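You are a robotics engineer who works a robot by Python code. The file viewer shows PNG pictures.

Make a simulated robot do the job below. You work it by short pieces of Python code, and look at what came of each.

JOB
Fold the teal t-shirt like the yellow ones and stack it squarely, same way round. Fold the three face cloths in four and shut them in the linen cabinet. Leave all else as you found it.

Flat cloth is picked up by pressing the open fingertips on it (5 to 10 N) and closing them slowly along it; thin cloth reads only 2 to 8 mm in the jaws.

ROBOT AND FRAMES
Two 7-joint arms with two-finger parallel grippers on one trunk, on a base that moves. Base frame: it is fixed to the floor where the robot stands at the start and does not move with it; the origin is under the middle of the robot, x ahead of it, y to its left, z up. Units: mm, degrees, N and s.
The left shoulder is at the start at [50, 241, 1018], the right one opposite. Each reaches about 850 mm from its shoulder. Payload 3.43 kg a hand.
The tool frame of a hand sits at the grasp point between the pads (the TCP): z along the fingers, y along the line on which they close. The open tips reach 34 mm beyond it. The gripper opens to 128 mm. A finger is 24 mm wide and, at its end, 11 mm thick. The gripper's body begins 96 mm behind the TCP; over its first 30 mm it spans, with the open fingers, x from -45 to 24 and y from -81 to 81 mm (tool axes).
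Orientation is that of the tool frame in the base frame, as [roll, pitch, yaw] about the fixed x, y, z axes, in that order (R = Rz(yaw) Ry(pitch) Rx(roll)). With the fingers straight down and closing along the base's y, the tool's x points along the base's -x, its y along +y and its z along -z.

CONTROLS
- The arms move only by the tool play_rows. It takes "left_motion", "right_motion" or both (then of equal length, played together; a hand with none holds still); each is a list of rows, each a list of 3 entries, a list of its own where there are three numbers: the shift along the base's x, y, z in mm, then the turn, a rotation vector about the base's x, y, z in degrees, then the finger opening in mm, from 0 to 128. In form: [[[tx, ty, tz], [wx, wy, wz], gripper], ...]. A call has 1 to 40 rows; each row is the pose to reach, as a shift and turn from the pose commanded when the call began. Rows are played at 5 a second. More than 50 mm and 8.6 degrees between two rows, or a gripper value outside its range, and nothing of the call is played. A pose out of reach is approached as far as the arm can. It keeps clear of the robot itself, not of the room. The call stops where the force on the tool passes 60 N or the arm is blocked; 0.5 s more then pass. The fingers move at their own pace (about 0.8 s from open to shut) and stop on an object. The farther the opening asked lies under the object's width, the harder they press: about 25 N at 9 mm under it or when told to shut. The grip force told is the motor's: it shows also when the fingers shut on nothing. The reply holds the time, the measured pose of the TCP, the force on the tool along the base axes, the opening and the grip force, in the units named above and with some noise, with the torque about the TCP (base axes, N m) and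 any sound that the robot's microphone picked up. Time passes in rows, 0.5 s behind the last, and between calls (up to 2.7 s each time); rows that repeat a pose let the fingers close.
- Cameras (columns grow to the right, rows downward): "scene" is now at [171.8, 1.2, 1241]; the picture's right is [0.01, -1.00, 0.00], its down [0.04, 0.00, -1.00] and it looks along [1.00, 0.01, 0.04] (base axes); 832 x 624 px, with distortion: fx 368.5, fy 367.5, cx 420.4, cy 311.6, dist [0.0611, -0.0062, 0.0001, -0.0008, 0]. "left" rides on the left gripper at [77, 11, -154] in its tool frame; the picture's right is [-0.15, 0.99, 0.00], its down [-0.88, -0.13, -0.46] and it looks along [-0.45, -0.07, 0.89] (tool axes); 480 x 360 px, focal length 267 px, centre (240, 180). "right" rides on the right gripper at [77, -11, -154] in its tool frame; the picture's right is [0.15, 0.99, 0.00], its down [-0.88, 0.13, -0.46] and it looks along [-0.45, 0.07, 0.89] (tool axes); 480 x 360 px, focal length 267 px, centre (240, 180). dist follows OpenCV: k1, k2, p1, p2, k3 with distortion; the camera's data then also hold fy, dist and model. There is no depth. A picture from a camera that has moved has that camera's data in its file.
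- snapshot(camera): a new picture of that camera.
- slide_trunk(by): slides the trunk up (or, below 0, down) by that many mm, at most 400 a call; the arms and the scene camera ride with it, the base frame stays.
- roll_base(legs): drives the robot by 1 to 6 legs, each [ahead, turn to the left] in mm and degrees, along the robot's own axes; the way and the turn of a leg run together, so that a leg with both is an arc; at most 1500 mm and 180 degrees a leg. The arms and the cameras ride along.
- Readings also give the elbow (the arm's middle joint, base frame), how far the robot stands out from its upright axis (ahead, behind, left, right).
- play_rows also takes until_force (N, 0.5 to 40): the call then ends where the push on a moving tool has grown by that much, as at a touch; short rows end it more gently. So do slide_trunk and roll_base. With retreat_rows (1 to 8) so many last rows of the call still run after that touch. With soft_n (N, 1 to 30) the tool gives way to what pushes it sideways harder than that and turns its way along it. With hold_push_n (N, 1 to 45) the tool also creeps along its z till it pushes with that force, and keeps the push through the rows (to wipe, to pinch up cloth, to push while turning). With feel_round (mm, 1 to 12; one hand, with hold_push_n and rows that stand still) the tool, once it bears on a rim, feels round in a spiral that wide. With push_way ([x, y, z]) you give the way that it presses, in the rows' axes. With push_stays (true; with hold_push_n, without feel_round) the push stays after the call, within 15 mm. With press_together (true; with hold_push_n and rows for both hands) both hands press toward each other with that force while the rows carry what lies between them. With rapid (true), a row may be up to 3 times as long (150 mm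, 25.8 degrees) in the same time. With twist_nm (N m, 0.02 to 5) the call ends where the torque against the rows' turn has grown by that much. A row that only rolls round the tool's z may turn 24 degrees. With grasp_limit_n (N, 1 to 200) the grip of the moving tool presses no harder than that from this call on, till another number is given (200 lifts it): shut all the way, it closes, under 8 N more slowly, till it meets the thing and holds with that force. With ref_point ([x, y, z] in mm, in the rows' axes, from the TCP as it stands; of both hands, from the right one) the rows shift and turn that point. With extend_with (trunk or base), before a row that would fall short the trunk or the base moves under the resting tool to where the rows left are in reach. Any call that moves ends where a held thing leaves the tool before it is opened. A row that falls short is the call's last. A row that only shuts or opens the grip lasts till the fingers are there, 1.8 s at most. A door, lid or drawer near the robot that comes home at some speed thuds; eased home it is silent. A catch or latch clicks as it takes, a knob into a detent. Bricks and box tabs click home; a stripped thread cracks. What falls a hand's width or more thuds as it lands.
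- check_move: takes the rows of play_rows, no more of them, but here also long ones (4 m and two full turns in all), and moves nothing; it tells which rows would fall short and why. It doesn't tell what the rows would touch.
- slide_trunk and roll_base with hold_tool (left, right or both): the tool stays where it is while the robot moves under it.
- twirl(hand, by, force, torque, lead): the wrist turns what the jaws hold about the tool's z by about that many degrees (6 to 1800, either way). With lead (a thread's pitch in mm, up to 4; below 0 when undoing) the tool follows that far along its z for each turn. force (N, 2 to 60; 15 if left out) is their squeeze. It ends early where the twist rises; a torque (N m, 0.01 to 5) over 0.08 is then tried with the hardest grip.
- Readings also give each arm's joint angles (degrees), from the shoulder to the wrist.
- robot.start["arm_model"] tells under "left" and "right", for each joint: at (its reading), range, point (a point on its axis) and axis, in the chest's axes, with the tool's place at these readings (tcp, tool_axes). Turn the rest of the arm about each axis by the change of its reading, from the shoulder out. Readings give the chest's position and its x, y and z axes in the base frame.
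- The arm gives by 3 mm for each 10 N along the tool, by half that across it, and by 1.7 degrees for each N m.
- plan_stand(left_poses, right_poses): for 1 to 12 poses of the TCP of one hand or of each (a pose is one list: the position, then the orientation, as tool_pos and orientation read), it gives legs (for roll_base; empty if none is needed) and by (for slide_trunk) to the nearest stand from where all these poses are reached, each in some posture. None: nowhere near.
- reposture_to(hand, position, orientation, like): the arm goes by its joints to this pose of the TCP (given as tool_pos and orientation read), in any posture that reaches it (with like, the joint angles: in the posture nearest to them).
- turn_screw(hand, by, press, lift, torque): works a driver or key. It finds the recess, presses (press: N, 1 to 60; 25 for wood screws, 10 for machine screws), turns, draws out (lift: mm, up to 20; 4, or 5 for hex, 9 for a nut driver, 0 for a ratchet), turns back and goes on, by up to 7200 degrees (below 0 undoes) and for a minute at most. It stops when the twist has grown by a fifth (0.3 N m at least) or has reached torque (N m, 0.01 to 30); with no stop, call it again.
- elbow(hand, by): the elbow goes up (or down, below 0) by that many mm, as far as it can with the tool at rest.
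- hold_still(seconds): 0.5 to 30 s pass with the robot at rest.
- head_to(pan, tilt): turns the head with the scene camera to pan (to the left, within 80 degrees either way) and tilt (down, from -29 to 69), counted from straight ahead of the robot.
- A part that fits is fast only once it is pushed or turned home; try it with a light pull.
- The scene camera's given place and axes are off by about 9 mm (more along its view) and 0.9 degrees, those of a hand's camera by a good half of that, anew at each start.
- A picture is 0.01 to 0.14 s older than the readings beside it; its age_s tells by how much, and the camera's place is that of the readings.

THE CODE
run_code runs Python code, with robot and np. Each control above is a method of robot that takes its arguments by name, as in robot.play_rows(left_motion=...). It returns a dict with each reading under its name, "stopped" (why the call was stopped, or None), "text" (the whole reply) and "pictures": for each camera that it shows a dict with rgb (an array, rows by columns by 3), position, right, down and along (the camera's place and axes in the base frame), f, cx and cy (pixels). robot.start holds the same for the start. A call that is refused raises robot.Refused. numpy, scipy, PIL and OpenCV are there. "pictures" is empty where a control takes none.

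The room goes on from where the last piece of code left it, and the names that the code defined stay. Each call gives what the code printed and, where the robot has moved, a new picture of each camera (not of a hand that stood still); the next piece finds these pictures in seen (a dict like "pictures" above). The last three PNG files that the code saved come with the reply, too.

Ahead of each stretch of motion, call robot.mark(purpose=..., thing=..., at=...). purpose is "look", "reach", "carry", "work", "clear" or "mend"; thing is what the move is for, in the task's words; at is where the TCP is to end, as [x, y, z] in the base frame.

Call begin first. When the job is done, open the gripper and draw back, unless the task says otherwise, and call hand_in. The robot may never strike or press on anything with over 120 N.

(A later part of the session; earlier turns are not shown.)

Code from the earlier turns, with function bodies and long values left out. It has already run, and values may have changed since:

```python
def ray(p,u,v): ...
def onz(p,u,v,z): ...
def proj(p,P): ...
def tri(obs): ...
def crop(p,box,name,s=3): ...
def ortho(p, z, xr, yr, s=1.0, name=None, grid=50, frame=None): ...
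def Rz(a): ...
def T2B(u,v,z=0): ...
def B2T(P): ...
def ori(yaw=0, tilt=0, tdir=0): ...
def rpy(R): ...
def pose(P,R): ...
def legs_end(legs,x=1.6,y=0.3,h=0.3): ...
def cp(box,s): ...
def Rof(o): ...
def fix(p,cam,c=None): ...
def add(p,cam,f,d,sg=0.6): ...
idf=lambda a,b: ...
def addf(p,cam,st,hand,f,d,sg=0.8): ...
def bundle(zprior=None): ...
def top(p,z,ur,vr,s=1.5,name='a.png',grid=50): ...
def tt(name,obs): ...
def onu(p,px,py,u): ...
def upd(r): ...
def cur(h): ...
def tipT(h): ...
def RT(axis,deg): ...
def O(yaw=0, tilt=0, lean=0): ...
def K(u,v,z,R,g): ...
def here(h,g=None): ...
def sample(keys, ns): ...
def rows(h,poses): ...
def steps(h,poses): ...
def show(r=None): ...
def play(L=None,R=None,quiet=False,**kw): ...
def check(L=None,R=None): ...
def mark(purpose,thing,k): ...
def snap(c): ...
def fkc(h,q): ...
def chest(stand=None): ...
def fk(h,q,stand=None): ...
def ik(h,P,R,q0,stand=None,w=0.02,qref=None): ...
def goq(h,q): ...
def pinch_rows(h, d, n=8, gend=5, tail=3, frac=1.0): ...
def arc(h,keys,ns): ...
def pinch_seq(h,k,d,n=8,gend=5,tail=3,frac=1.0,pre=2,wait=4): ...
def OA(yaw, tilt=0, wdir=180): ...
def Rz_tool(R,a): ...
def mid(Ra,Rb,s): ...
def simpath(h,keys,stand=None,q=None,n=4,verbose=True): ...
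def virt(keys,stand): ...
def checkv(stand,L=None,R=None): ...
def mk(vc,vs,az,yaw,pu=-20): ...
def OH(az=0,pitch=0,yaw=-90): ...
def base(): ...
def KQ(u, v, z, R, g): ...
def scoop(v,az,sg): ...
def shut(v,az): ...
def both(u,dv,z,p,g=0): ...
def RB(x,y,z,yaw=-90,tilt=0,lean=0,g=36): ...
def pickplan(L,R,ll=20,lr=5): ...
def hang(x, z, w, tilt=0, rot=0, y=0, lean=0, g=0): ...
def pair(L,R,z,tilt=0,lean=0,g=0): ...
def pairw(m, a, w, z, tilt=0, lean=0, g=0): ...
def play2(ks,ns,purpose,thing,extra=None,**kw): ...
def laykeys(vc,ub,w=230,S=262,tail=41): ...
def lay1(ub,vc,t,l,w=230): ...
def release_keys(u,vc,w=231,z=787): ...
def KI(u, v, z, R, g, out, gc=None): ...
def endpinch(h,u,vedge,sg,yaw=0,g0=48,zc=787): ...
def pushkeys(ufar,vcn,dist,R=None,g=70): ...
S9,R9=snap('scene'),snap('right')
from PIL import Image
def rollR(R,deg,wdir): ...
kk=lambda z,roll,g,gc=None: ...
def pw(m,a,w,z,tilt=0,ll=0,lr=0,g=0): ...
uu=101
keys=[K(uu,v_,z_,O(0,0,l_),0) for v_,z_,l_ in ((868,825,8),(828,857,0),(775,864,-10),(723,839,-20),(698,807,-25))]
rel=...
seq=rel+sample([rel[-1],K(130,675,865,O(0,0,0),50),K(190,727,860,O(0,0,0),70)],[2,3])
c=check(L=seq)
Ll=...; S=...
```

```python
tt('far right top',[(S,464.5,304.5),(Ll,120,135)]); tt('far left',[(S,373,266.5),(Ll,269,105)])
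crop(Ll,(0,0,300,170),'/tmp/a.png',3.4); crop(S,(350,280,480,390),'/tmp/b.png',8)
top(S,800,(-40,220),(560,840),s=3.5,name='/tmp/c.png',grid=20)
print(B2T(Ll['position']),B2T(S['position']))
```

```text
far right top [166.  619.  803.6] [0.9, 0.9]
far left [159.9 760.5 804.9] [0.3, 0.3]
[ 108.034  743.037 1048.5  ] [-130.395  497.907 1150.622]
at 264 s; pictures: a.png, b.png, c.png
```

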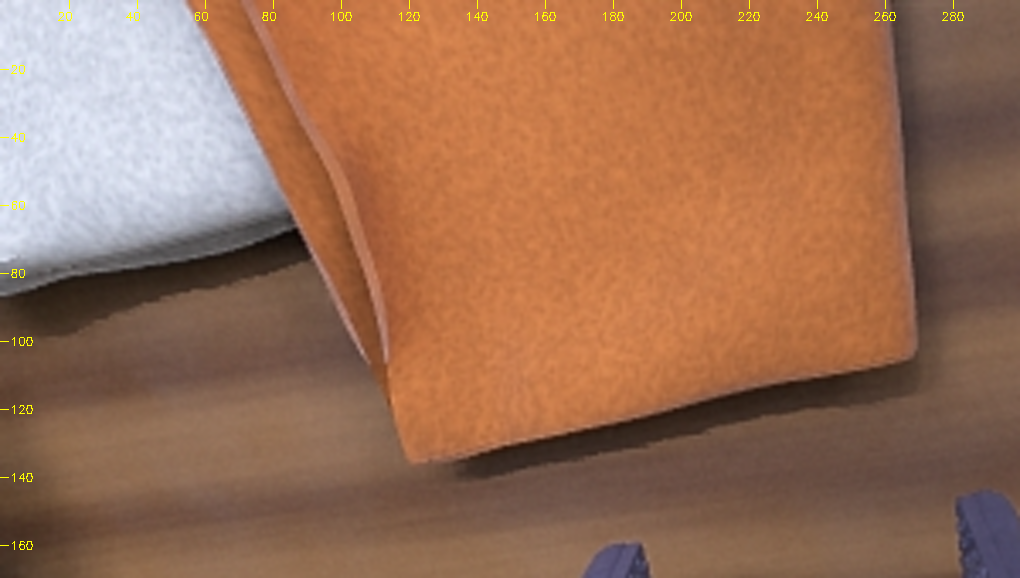

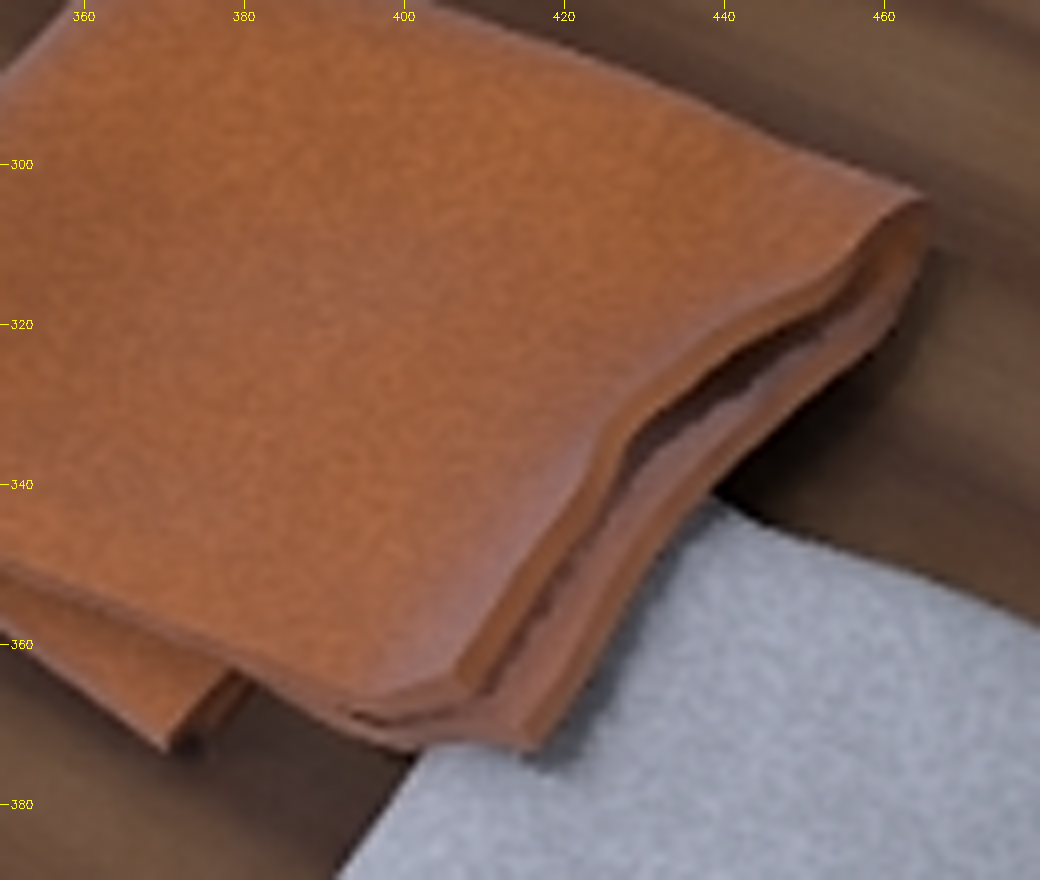

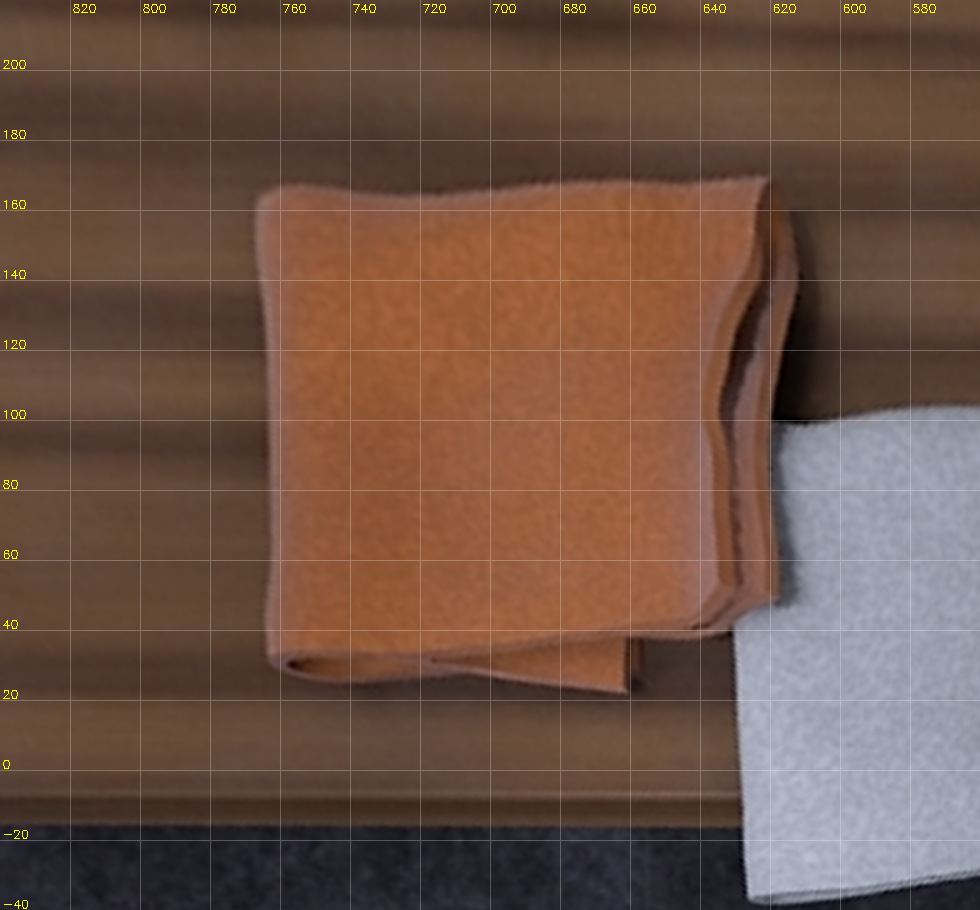

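```python
def curve3(pa,A,pb,B,name=''):
    B=np.array(B,float); t=np.linspace(0,len(B)-1,200); Bi=np.stack([np.interp(t,range(len(B)),B[:,i]) for i in (0,1)],1)
    for a in A:
        best=min(((tri([(pa,*a),(pb,*b)])) for b in Bi),key=lambda x:sum(x[1]))
        print(name,a,B2T(best[0]).round(1),best[1])
curve3(S,[(430,353.7),(440,340),(450,330),(461.9,320)],Ll,[(55,0),(73.5,38),(88,67.6),(101.5,92.6),(111.8,113)],'lower')
curve3(S,[(422.5,345),(430,333.7),(442.5,323),(455,315)],Ll,[(72,0),(86.8,31),(98.5,54.4),(107.4,79.4),(113,103)],'upper')
for l in (-30,-35):
    kL=[K(135,640,870,O(0,0,-15),45),KQ(128,617,789,O(0,0,l),36),K(125,700,850,O(0,0,-15),0),K(112,672,800,O(0,0,l),0)]
    kR=[K(150,280,960,O(-60,10,-5),40)]*4
    check(L=kL,R=kR)
    simpath('left',kL)
```

```text
lower (430, 353.7) [ 70.9 613.7 814.1] [0.0, 0.0]
lower (440, 340) [ 95.  614.9 811. ] [0.0, 0.0]
lower (450, 330) [118.8 614.6 804.1] [0.0, 0.0]
lower (461.9, 320) [147.4 613.2 794.3] [0.4, 0.4]
upper (422.5, 345) [ 76.4 626.9 814.3] [0.0, 0.0]
upper (430, 333.7) [ 95.8 628.8 812.4] [0.0, 0.0]
upper (442.5, 323) [121.1 626.4 807.4] [0.0, 0.0]
upper (455, 315) [139.1 621.6 805.5] [2.6, 2.6]
every row is in reach
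left [135. 631. 903.] [ 124.   -3. -111.   81.  117.  -87.   43.] 0.0 elb [ -97.  753. 1186.] wr [ 135.  570. 1131.]
left [128. 616. 827.] [ 121.  -17. -119.   82.  111.  -86.   54.] 0.0 elb [ -63.  691. 1161.] wr [ 128.  498. 1032.]
left [125. 691. 883.] [ 124.    5. -115.   87.  114.  -83.   40.] 0.0 elb [-117.  794. 1182.] wr [ 125.  630. 1111.]
left [112. 655. 829.] [ 123.  -10. -120.   90.  109.  -84.   54.] 0.0 elb [ -78.  725. 1173.] wr [ 112.  537. 1034.]
every row is in reach
left [135. 631. 903.] [ 124.   -3. -111.   81.  117.  -87.   43.] 0.0 elb [ -97.  753. 1186.] wr [ 135.  570. 1131.]
left [128. 612. 827.] [ 122.  -21. -120.   80.  110.  -88.   55.] 0.0 elb [ -59.  669. 1157.] wr [ 128.  477. 1020.]
left [125. 691. 883.] [ 124.    5. -115.   87.  114.  -83.   40.] 0.0 elb [-117.  794. 1182.] wr [ 125.  630. 1111.]
left [112. 652. 828.] [ 123.  -14. -121.   88.  108.  -86.   56.] 0.0 elb [ -71.  704. 1170.] wr [ 112.  517. 1021.]
at 264 s; pictures: scene
```

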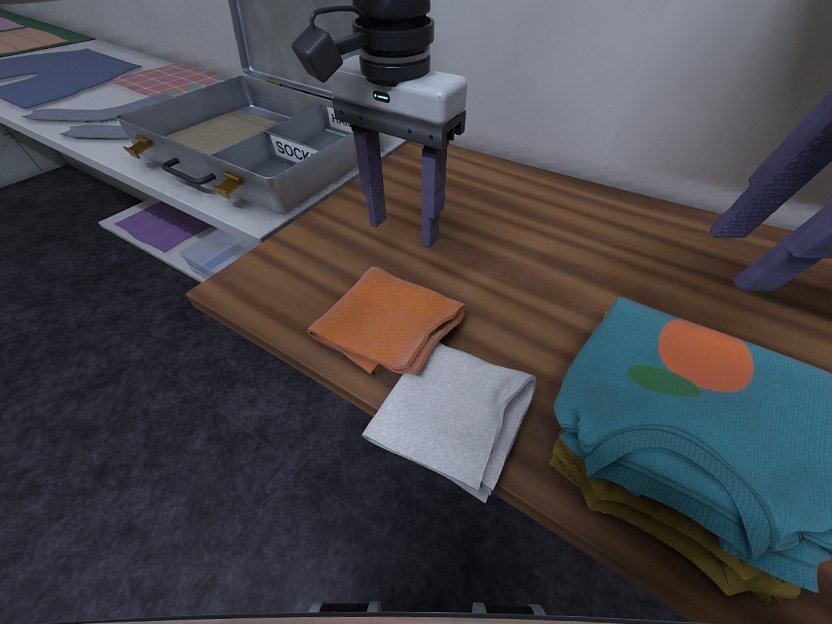

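```python
Rg=O(0,0,-27)
kL=[K(150,650,858,O(0,0,-16),48),KQ(127,598,806,Rg,42),KQ(127,610,789,Rg,42),KQ(127,619,788,Rg,42)]
sL=arc('left',kL,[3,2,1,1])
gp=42
for g in (32,22,12,0,0,0):
    ge=max(0.4*gp+0.6*g,8); k=KQ(127,619+(42-ge)*0.12,788+(42-ge)*0.04,Rg,ge); sL.append((k[0],k[1],g)); gp=g
sR=arc('right',[K(165,270,960,O(-60,10,-5),40)],[5]); sR+= [sR[-1]]*(len(sL)-len(sR))
c=check(L=sL,R=sR); print(steps('left',sL),steps('right',sR))
if 'short' not in c['text']:
    mark('mend','orange face cloth',sL[-1]); play(L=sL,R=sR)
    S=snap('scene'); Ll=snap('left'); crop(Ll,(120,40,400,240),'/tmp/a.png',3.5); crop(S,(290,240,510,420),'/tmp/b.png',4)
```

```text
every row is in reach
(np.float64(35.6303809927835), np.float64(5.50000000000001)) (np.float64(28.547293602063828), np.float64(0.03874555640936359))
t 266.9 stopped None base [-253.  416.] 31.4 chest z 1018.4
left tip [127.  626.8 791.7] z [ 0.    0.46 -0.89] y [-0.    0.89  0.46] open 5.5 grip 24.7 F [0.  2.5 2.2] elb [ -53.  726. 1121.] q [111.2, -11.6, -109.0, 82.8, 99.5, -93.9, 57.2]
right tip [165.  270.  959.5] z [ 0.17  0.09 -0.98] y [0.85 0.49 0.19] open 39.4 grip 0.1 F [ 0.2  0.9 -0.6] elb [ 109.   -5. 1061.] q [142.6, 83.6, -93.1, 131.5, -60.0, 115.2, -33.7]
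left joints allow a turn about the tool's z of: [230.0, -110.0]
right joints allow a turn about the tool's z of: [200.0, -130.0]
at 267 s; pictures: scene, right, left, a.png, b.png
```

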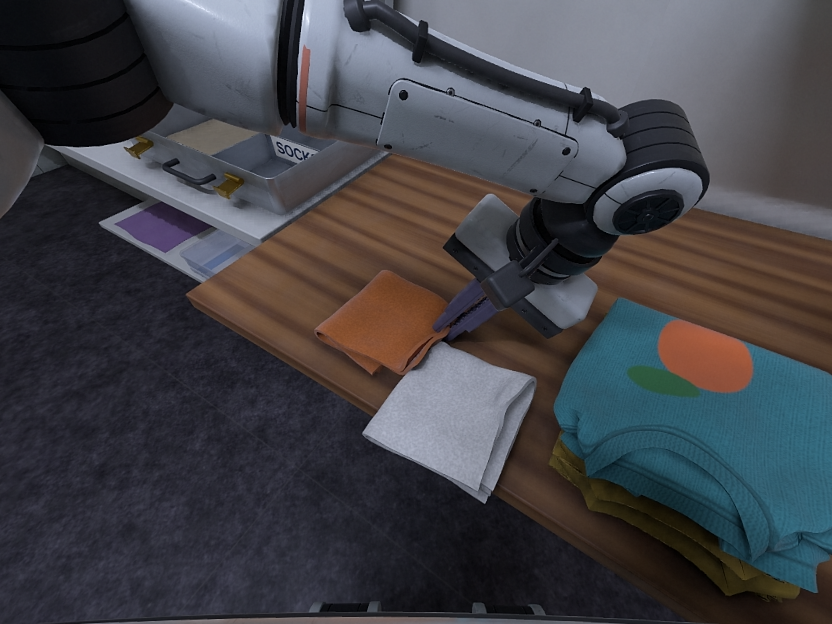

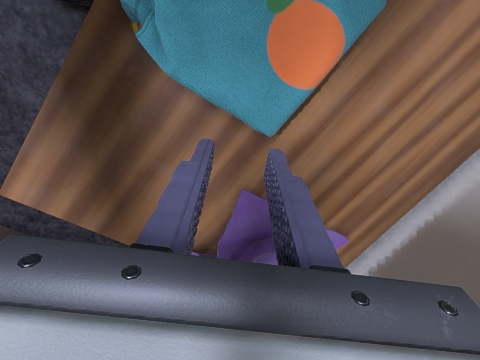

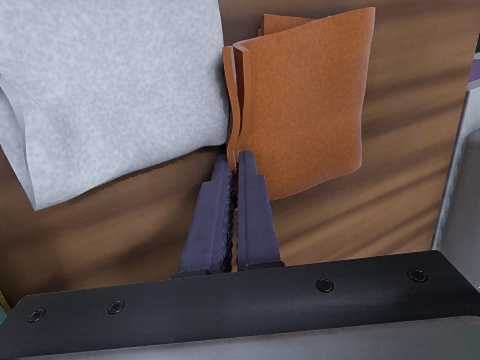

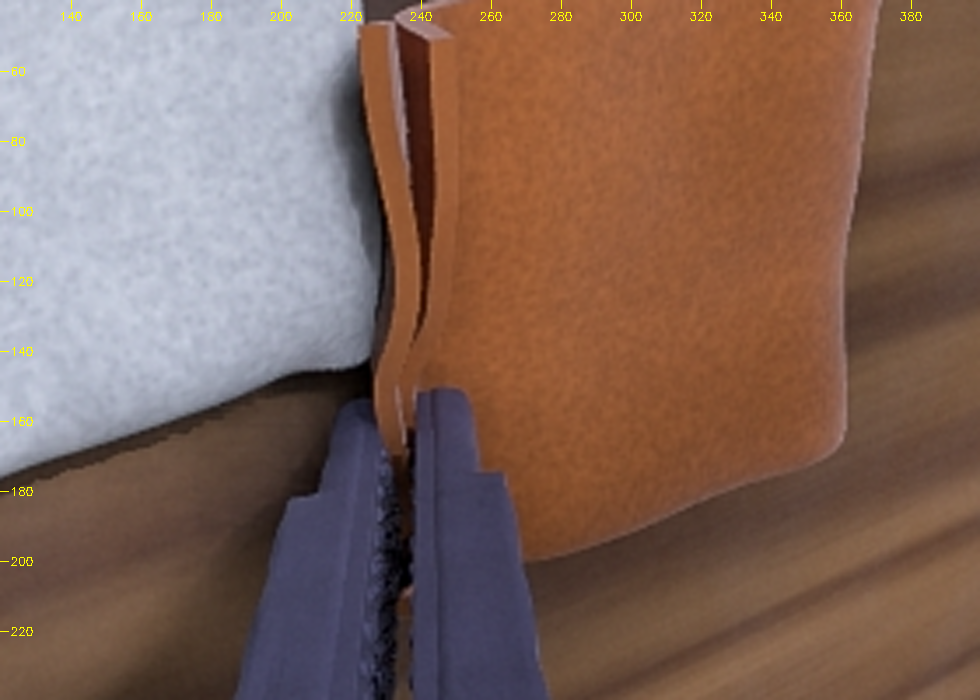

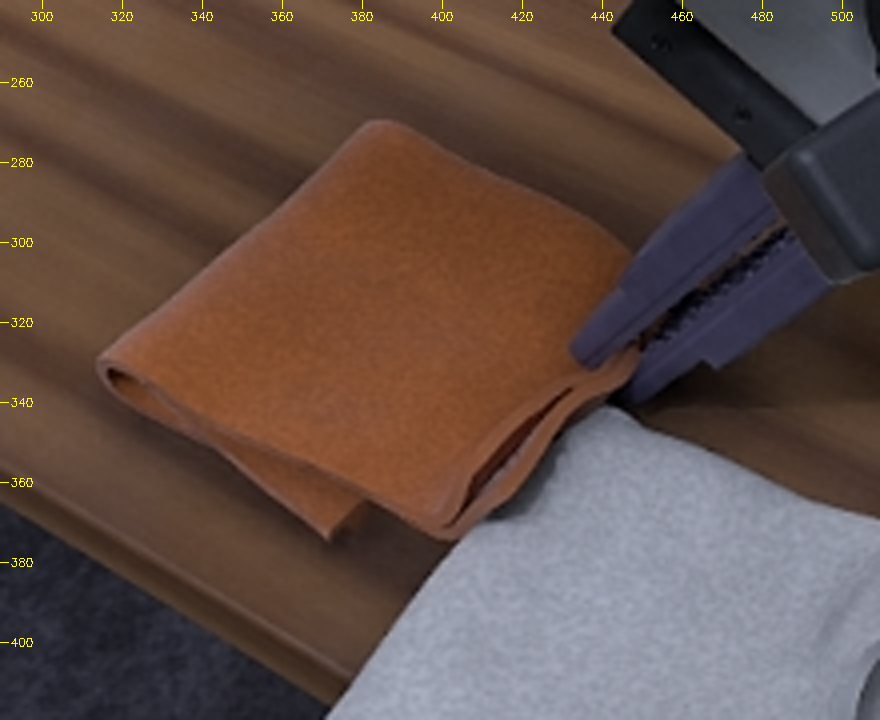

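```python
keys=[K(u_,v_,z_,O(0,0,l_),0) for u_,v_,z_,l_ in ((127,641,828,-25),(126,674,871,-20),(123,724,895,-12),(120,778,882,-5),(118,742,868,-14),(117,708,840,-22),(116,689,804,-27))]
seq=arc('left',keys,[2,2,2,2,2,2,2])
c=check(L=seq); print(steps('left',seq))
if 'short' not in c['text']:
    mark('mend','orange face cloth',seq[-1]); play(L=seq)
    S=snap('scene'); Ll=snap('left'); top(Ll,792,(-20,220),(620,860),s=4,name='/tmp/a.png',grid=20); crop(S,(260,220,480,400),'/tmp/b.png',4)
```

```text
every row is in reach
(np.float64(35.85988521856894), np.float64(4.500000000000001))
t 270.1 stopped None base [-253.  416.] 31.3 chest z 1018.4
left tip [115.6 689.  804. ] z [-0.    0.45 -0.89] y [-0.    0.89  0.45] open 5.2 grip 24.9 F [0.8 1.1 2.6] elb [ -77.  781. 1130.] q [112.2, -0.5, -109.1, 90.2, 97.1, -93.6, 53.6]
right tip [165.2 269.8 959.5] z [ 0.17  0.09 -0.98] y [0.85 0.49 0.19] open 39.4 grip 0.0 F [0.5 0.6 0. ] elb [ 109.   -5. 1061.] q [142.6, 83.6, -93.1, 131.5, -60.0, 115.2, -33.7]
left joints allow a turn about the tool's z of: [220.0, -120.0]
at 270 s; pictures: scene, left, a.png, b.png
```

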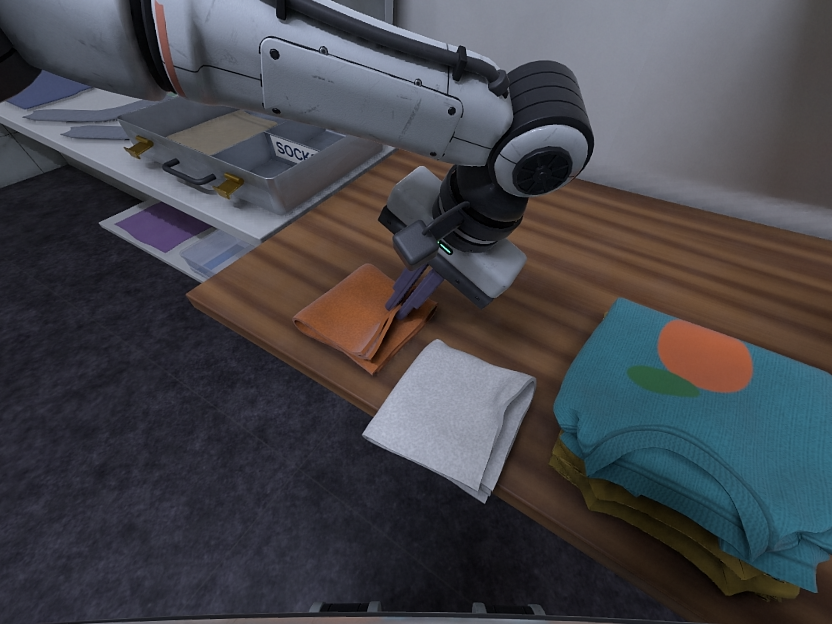

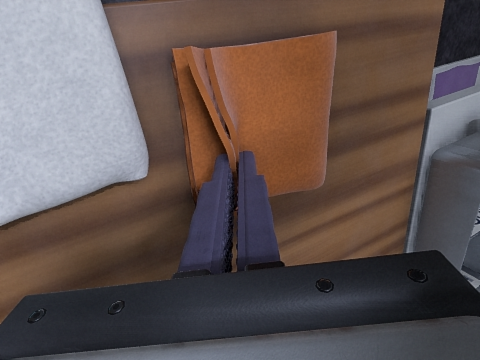

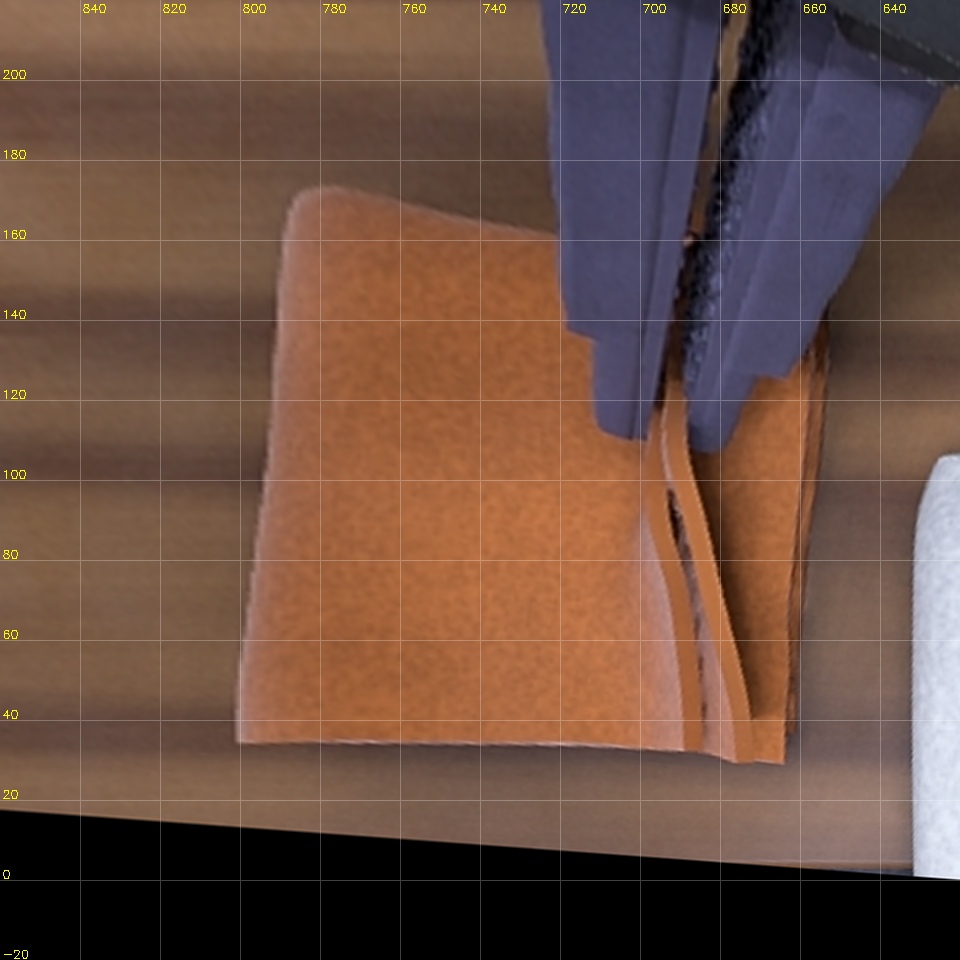

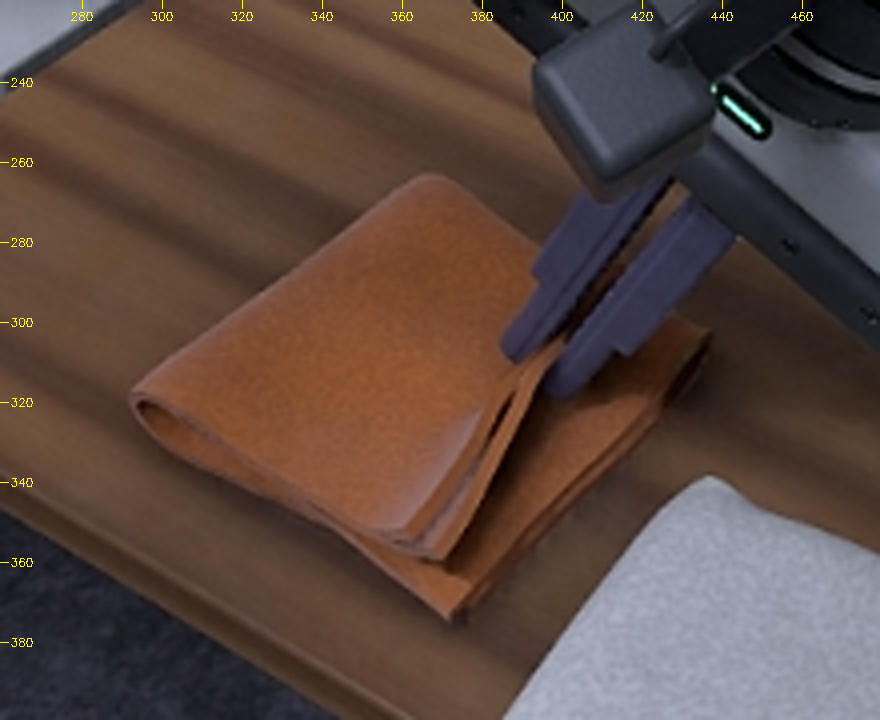

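```python
o=[0,-1,0]
rel=[K(116,682,803,O(0,0,-27),0),KI(116,684,804,O(0,0,-21),16,o),KI(117,683,804,O(0,0,-14),30,o),KI(118,681,804,O(0,0,-7),40,o),KI(120,677,805,O(0,0,-2),42,o),KI(121,675,815,O(0,0,0),44,o),KI(124,676,845,O(0,0,0),48,o)]
seq=rel+sample([rel[-1],K(160,695,862,O(0,0,0),62),K(192,725,850,O(0,0,0),70)],[2,2])
c=check(L=seq); print(steps('left',seq))
if 'short' not in c['text']:
    mark('clear','orange face cloth',seq[-1]); play(L=seq)
    S=snap('scene'); Ll=snap('left'); top(S,792,(-40,220),(560,840),s=3.5,name='/tmp/a.png',grid=20); crop(S,(260,220,480,400),'/tmp/b.png',4)
```

```text
every row is in reach
(np.float64(32.23452606886023), np.float64(7.0))
t 272.9 stopped None base [-253.  416.] 31.4 chest z 1018.0
left tip [191.8 724.5 849.3] z [-0.  0. -1.] y [0.01 1.   0.  ] open 70.5 grip 0.0 F [-0.7  0.3  0.4] elb [ -92.  821. 1102.] q [106.3, 7.3, -98.4, 62.4, 107.2, -92.2, 22.1]
right tip [165.  269.9 959.5] z [ 0.17  0.09 -0.98] y [0.85 0.49 0.19] open 39.4 grip 0.0 F [0.5 0.3 0.2] elb [ 109.   -5. 1061.] q [142.6, 83.5, -93.1, 131.4, -59.9, 115.2, -33.7]
left joints allow a turn about the tool's z of: [190.0, -170.0]
at 273 s; pictures: scene, left, a.png, b.png
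```

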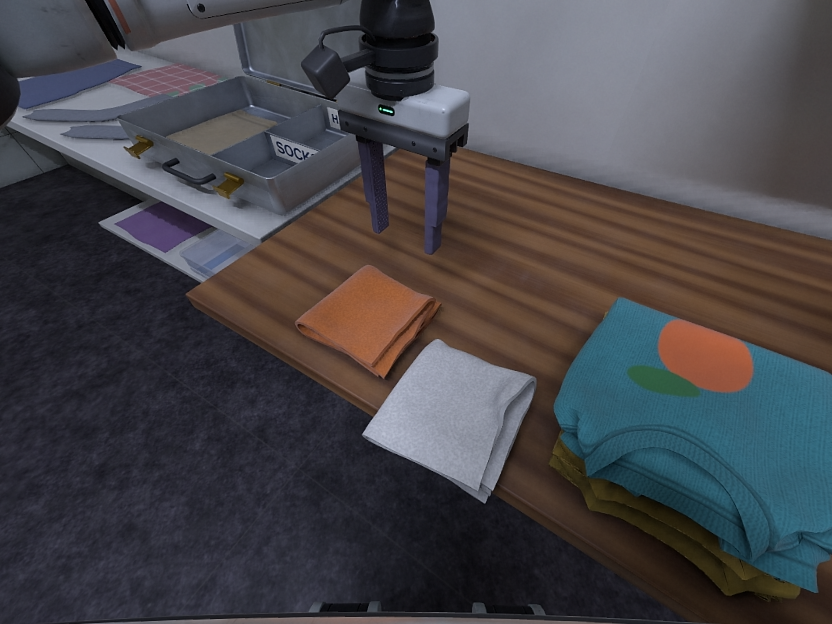

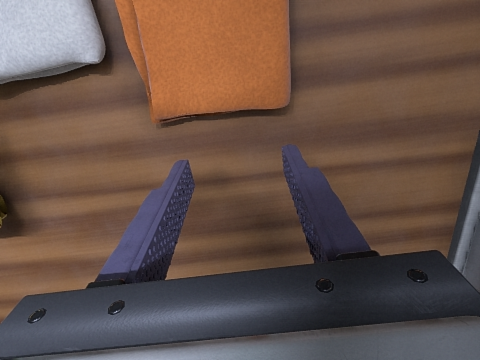

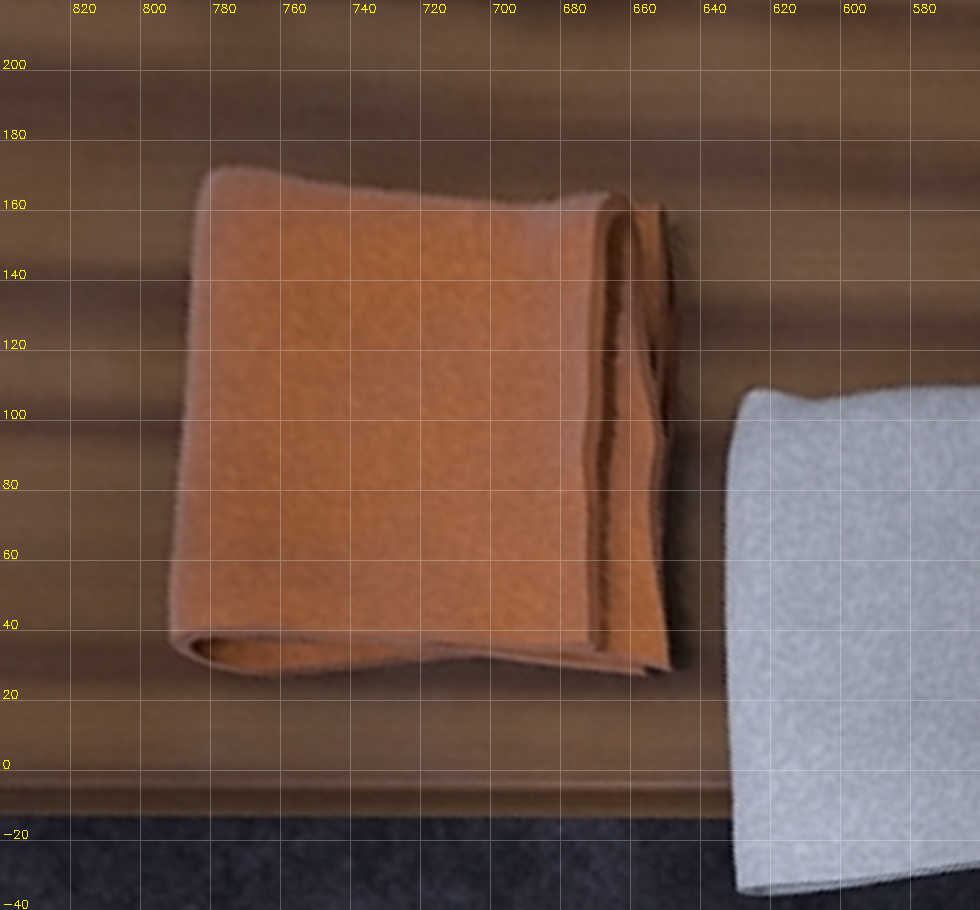

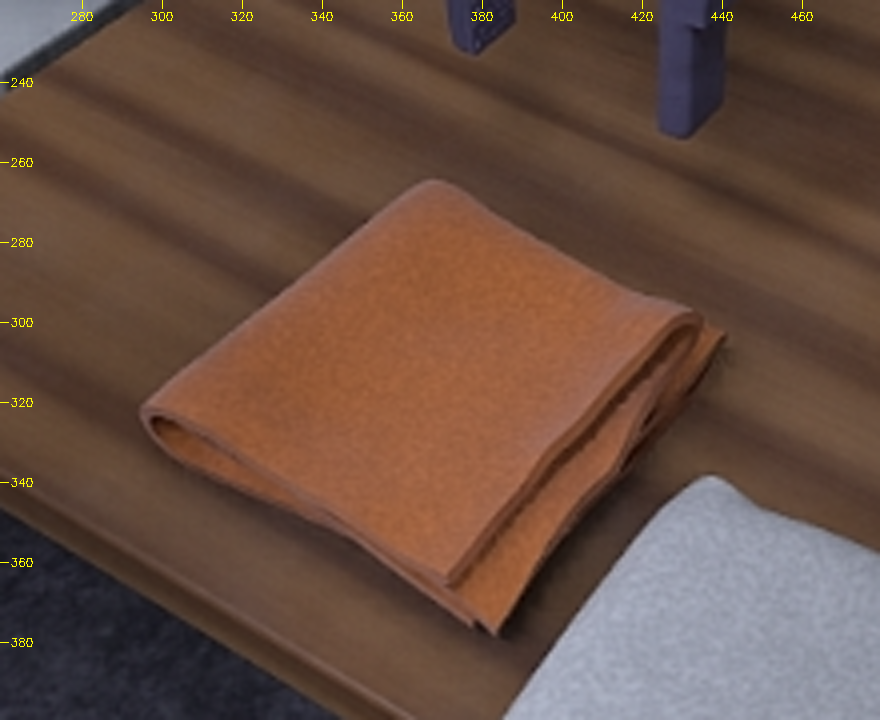

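```python
R0=O(0,0,0)
keys=[K(187,720,783,R0,70),K(164+11-67,724,783,R0,70),K(164+25-67,724,790,R0,66),K(164+45-67,720,870,O(-15,5,3),50)]
seq=arc('left',keys,[3,8,2,3])
c=check(L=seq); print(steps('left',seq))
if 'short' not in c['text']:
    mark('carry','orange face cloth',keys[1]); play(L=seq)
    S=snap('scene'); Ll=snap('left'); top(S,790,(-80,200),(470,840),s=2.7,name='/tmp/a.png',grid=20)
top(S9,782.5,(230,580),(-60,260),s=2.6,name='/tmp/b.png',grid=20); Image.fromarray(R9['rgb']).resize((960,720),Image.LANCZOS).save('/tmp/c.png')
```

```text
every row is in reach
(np.float64(37.80392517461383), np.float64(5.321580655551953))
t 276.6 stopped None base [-253.  416.] 31.3 chest z 1017.8
left tip [142.3 720.4 870.6] z [ 0.09 -0.05 -0.99] y [ 0.25  0.97 -0.03] open 50.5 grip 0.3 F [-1.4  1.1 -2.5] elb [-146.  876. 1110.] q [108.4, 21.6, -93.8, 85.1, 106.5, -88.5, 17.2]
right tip [165.1 270.  959.5] z [ 0.17  0.09 -0.98] y [0.85 0.49 0.19] open 39.4 grip 0.1 F [ 0.7  0.4 -0.1] elb [ 109.   -5. 1061.] q [142.6, 83.5, -93.1, 131.4, -59.9, 115.3, -33.7]
left joints allow a turn about the tool's z of: [190.0, -180.0]
at 277 s; pictures: scene, left, a.png, b.png, c.png
```

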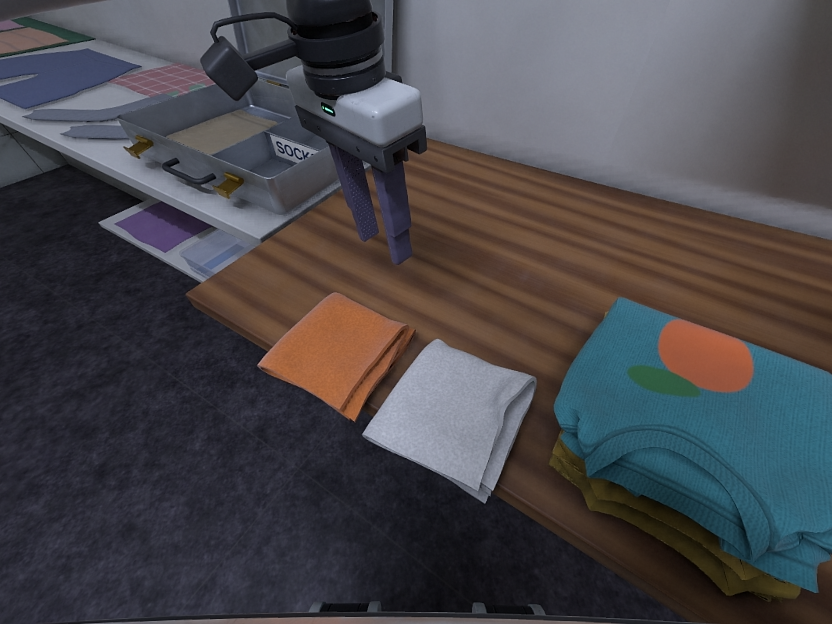

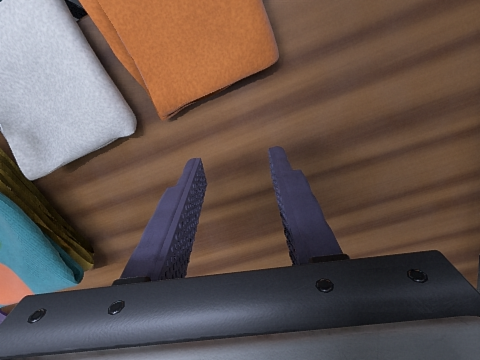

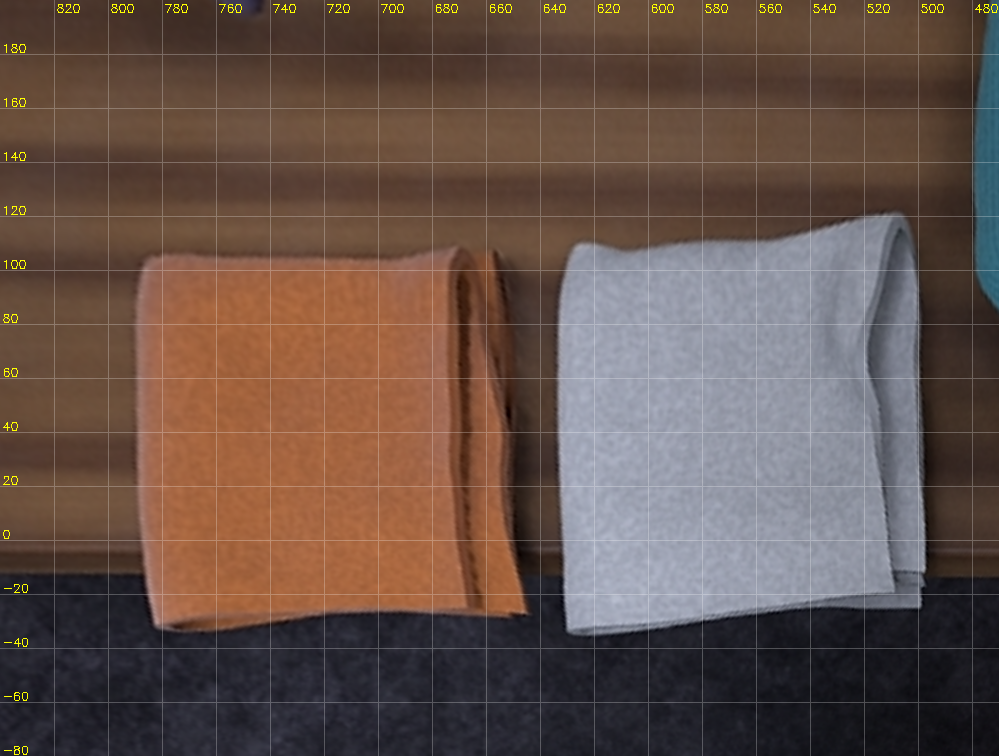

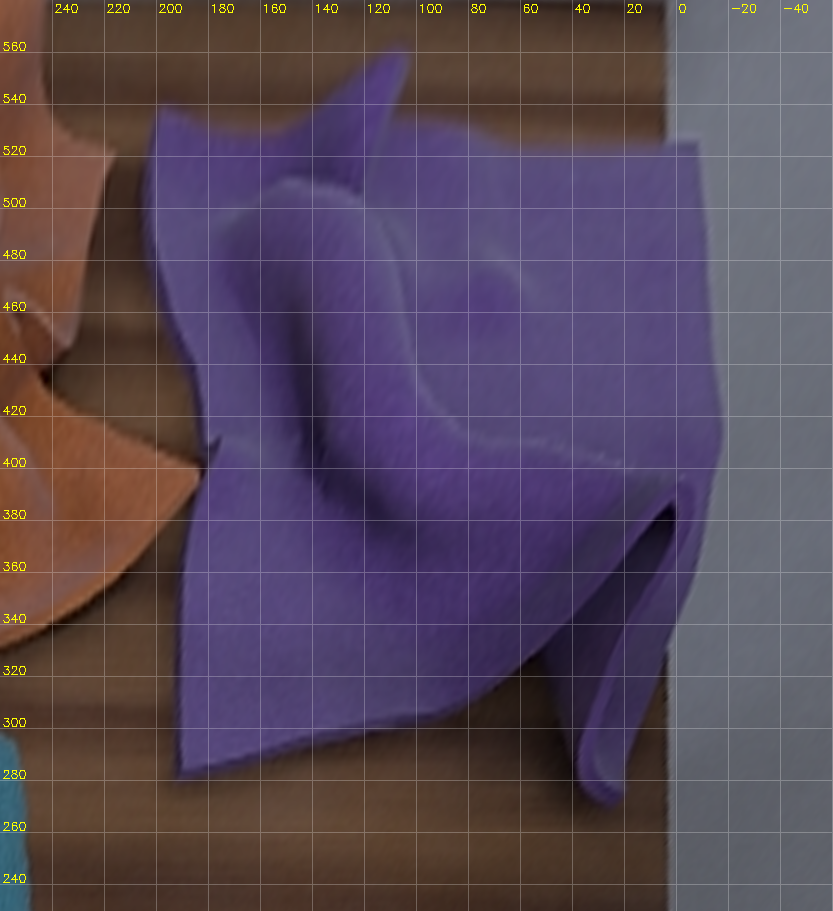

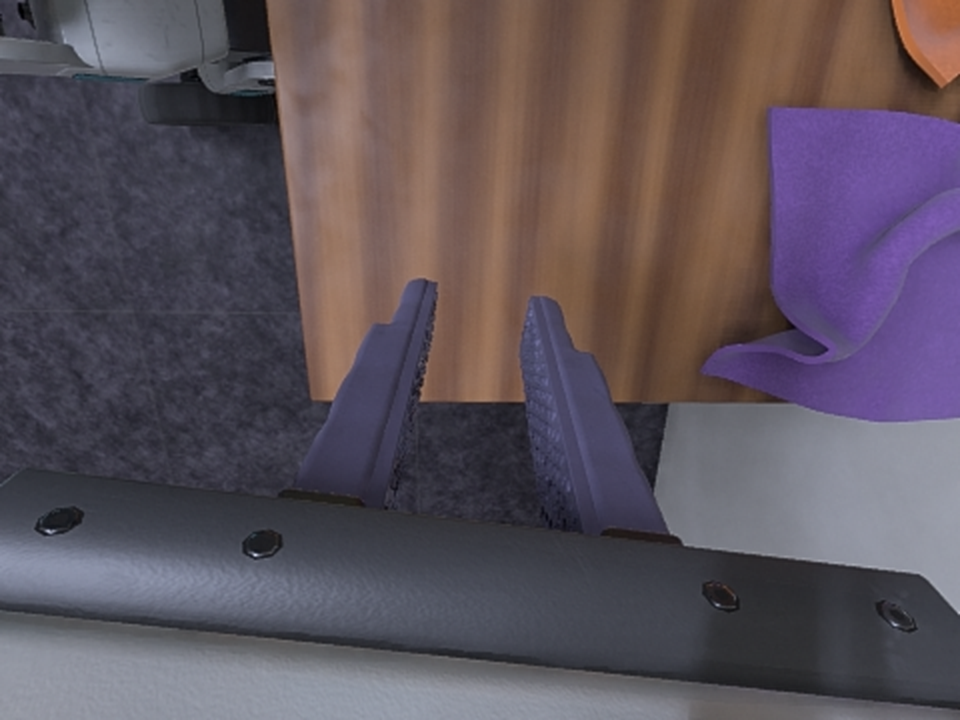

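```python
ub,vc,w=42,124,222
def virt_turn(k,dh):
    u,v,h=base(); c=T2B(u,v,0); M=Rz(dh); return (c+M@(k[0]-c),M@k[1],k[2])
for hd in (-15,-22,-30):
  for ll in (15,25):
    kl=[K(215,270,915,O(-90,0,15),42),K(300,172,784,O(-90,0,ll),42),K(315,262,792,O(-90,0,ll),0)]
    kr=[virt_turn(here('right'),hd-31.3),K(150,0,900,O(-90,0,-5),42),K(300,35,784,O(-90,0,-5),42)]
    ks=[pairw((300,140),0,200,870,20,6),pairw((250,135),0,w,1030,35,5),pairw((ub+90,vc),0,w,1040,15,4)]+lay1(ub,vc,0,4,w)[1:]+[pairw((ub+120,vc),0,w,868,3,3),pairw((ub+65,vc),0,w,840,0,2),pairw((ub+25,vc),0,w,796)]
    print(hd,ll,checkv((-252,417,hd,1018),kl+[k[0] for k in ks],kr+[k[1] for k in ks])[:700]); print()
```

```text
-15 15 every row is in reach

-15 25 every row is in reach

-22 15 right hand would fall short: row 3 (row 3: the arm is stretched; short by 10.0 mm and 0.0 degrees; another posture of the arm reaches the last pose; with extend_with the robot looks for a place from which the rows are in reach)

-22 25 right hand would fall short: row 3 (row 3: the arm is stretched; short by 10.0 mm and 0.0 degrees; another posture of the arm reaches the last pose; with extend_with the robot looks for a place from which the rows are in reach)

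-30 15 right hand would fall short: row 3, 4 (row 3: the arm is stretched; short by 64.0 mm and 0.0 degrees; another posture of the arm reaches the last pose; with extend_with the robot looks for a place from which the rows are in reach)

-30 25 right hand would fall short: row 3, 4 (row 3: the arm is stretched; short by 64.0 mm and 0.0 degrees; another posture of the arm reaches the last pose; with extend_with the robot looks for a place from which the rows are in reach)
at 277 s; pictures: scene
```

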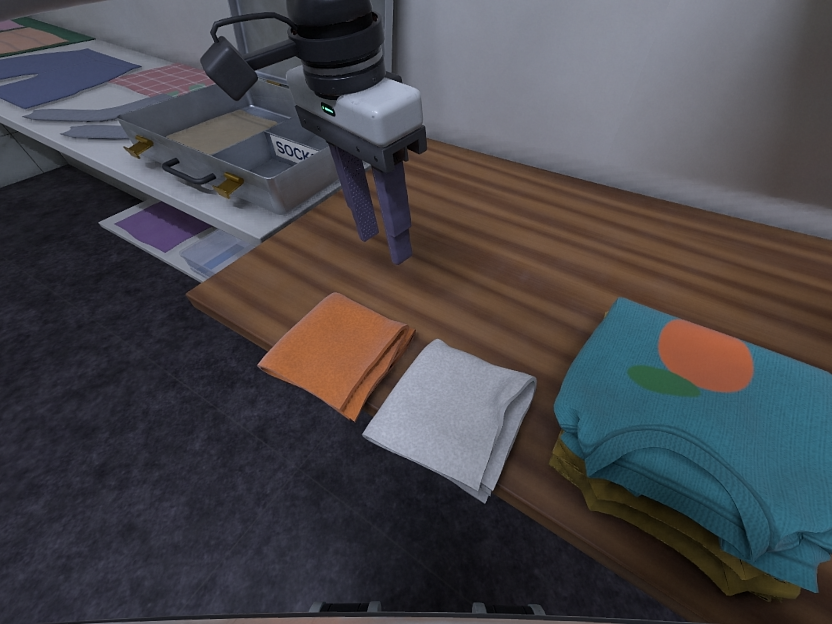

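```python
dh=-15-base()[2]
k=virt_turn(K(215,290,915,O(-90,0,15),42),-dh)
seq=arc('left',[k],[4]); print(B2T(k[0]),steps('left',seq))
c=check(L=seq)
if 'short' not in c['text']:
    mark('reach','purple face cloth',K(300,172,784,O(-90,0,15),42)); play(L=seq,quiet=True)
    r=upd(robot.roll_base(legs=[[0,float(dh)]])); show()
    S=snap('scene'); Ll=snap('left'); Rr=snap('right')
    top(S,782.5,(230,580),(-60,300),s=2.6,name='/tmp/a.png',grid=20); top(Ll,782.5,(230,580),(-60,300),s=2.6,name='/tmp/b.png',grid=20)
```

```text
[155.205 673.658 947.841] (np.float64(16.877070771975898), np.float64(7.558849204452223))
every row is in reach
t 280.4 stopped None base [-249.  418.] -13.7 chest z 1017.9
left tip [217.7 296.4 914.2] z [-0.   -0.26 -0.97] y [ 1.    0.01 -0.01] open 41.5 grip 0.1 F [ 0.6  2.5 -0.3] elb [ 152.  651. 1111.] q [107.9, 19.6, -86.1, 84.2, 108.6, -86.7, -8.6]
right tip [-64.5  16.4 959.6] z [ 0.18 -0.06 -0.98] y [ 0.94 -0.28  0.19] open 39.4 grip 0.1 F [ 0.1 -0.4  0.2] elb [-301. -136. 1061.] q [142.6, 83.4, -93.0, 131.4, -59.9, 115.3, -33.2]
at 280 s; pictures: scene, right, left, a.png, b.png
```

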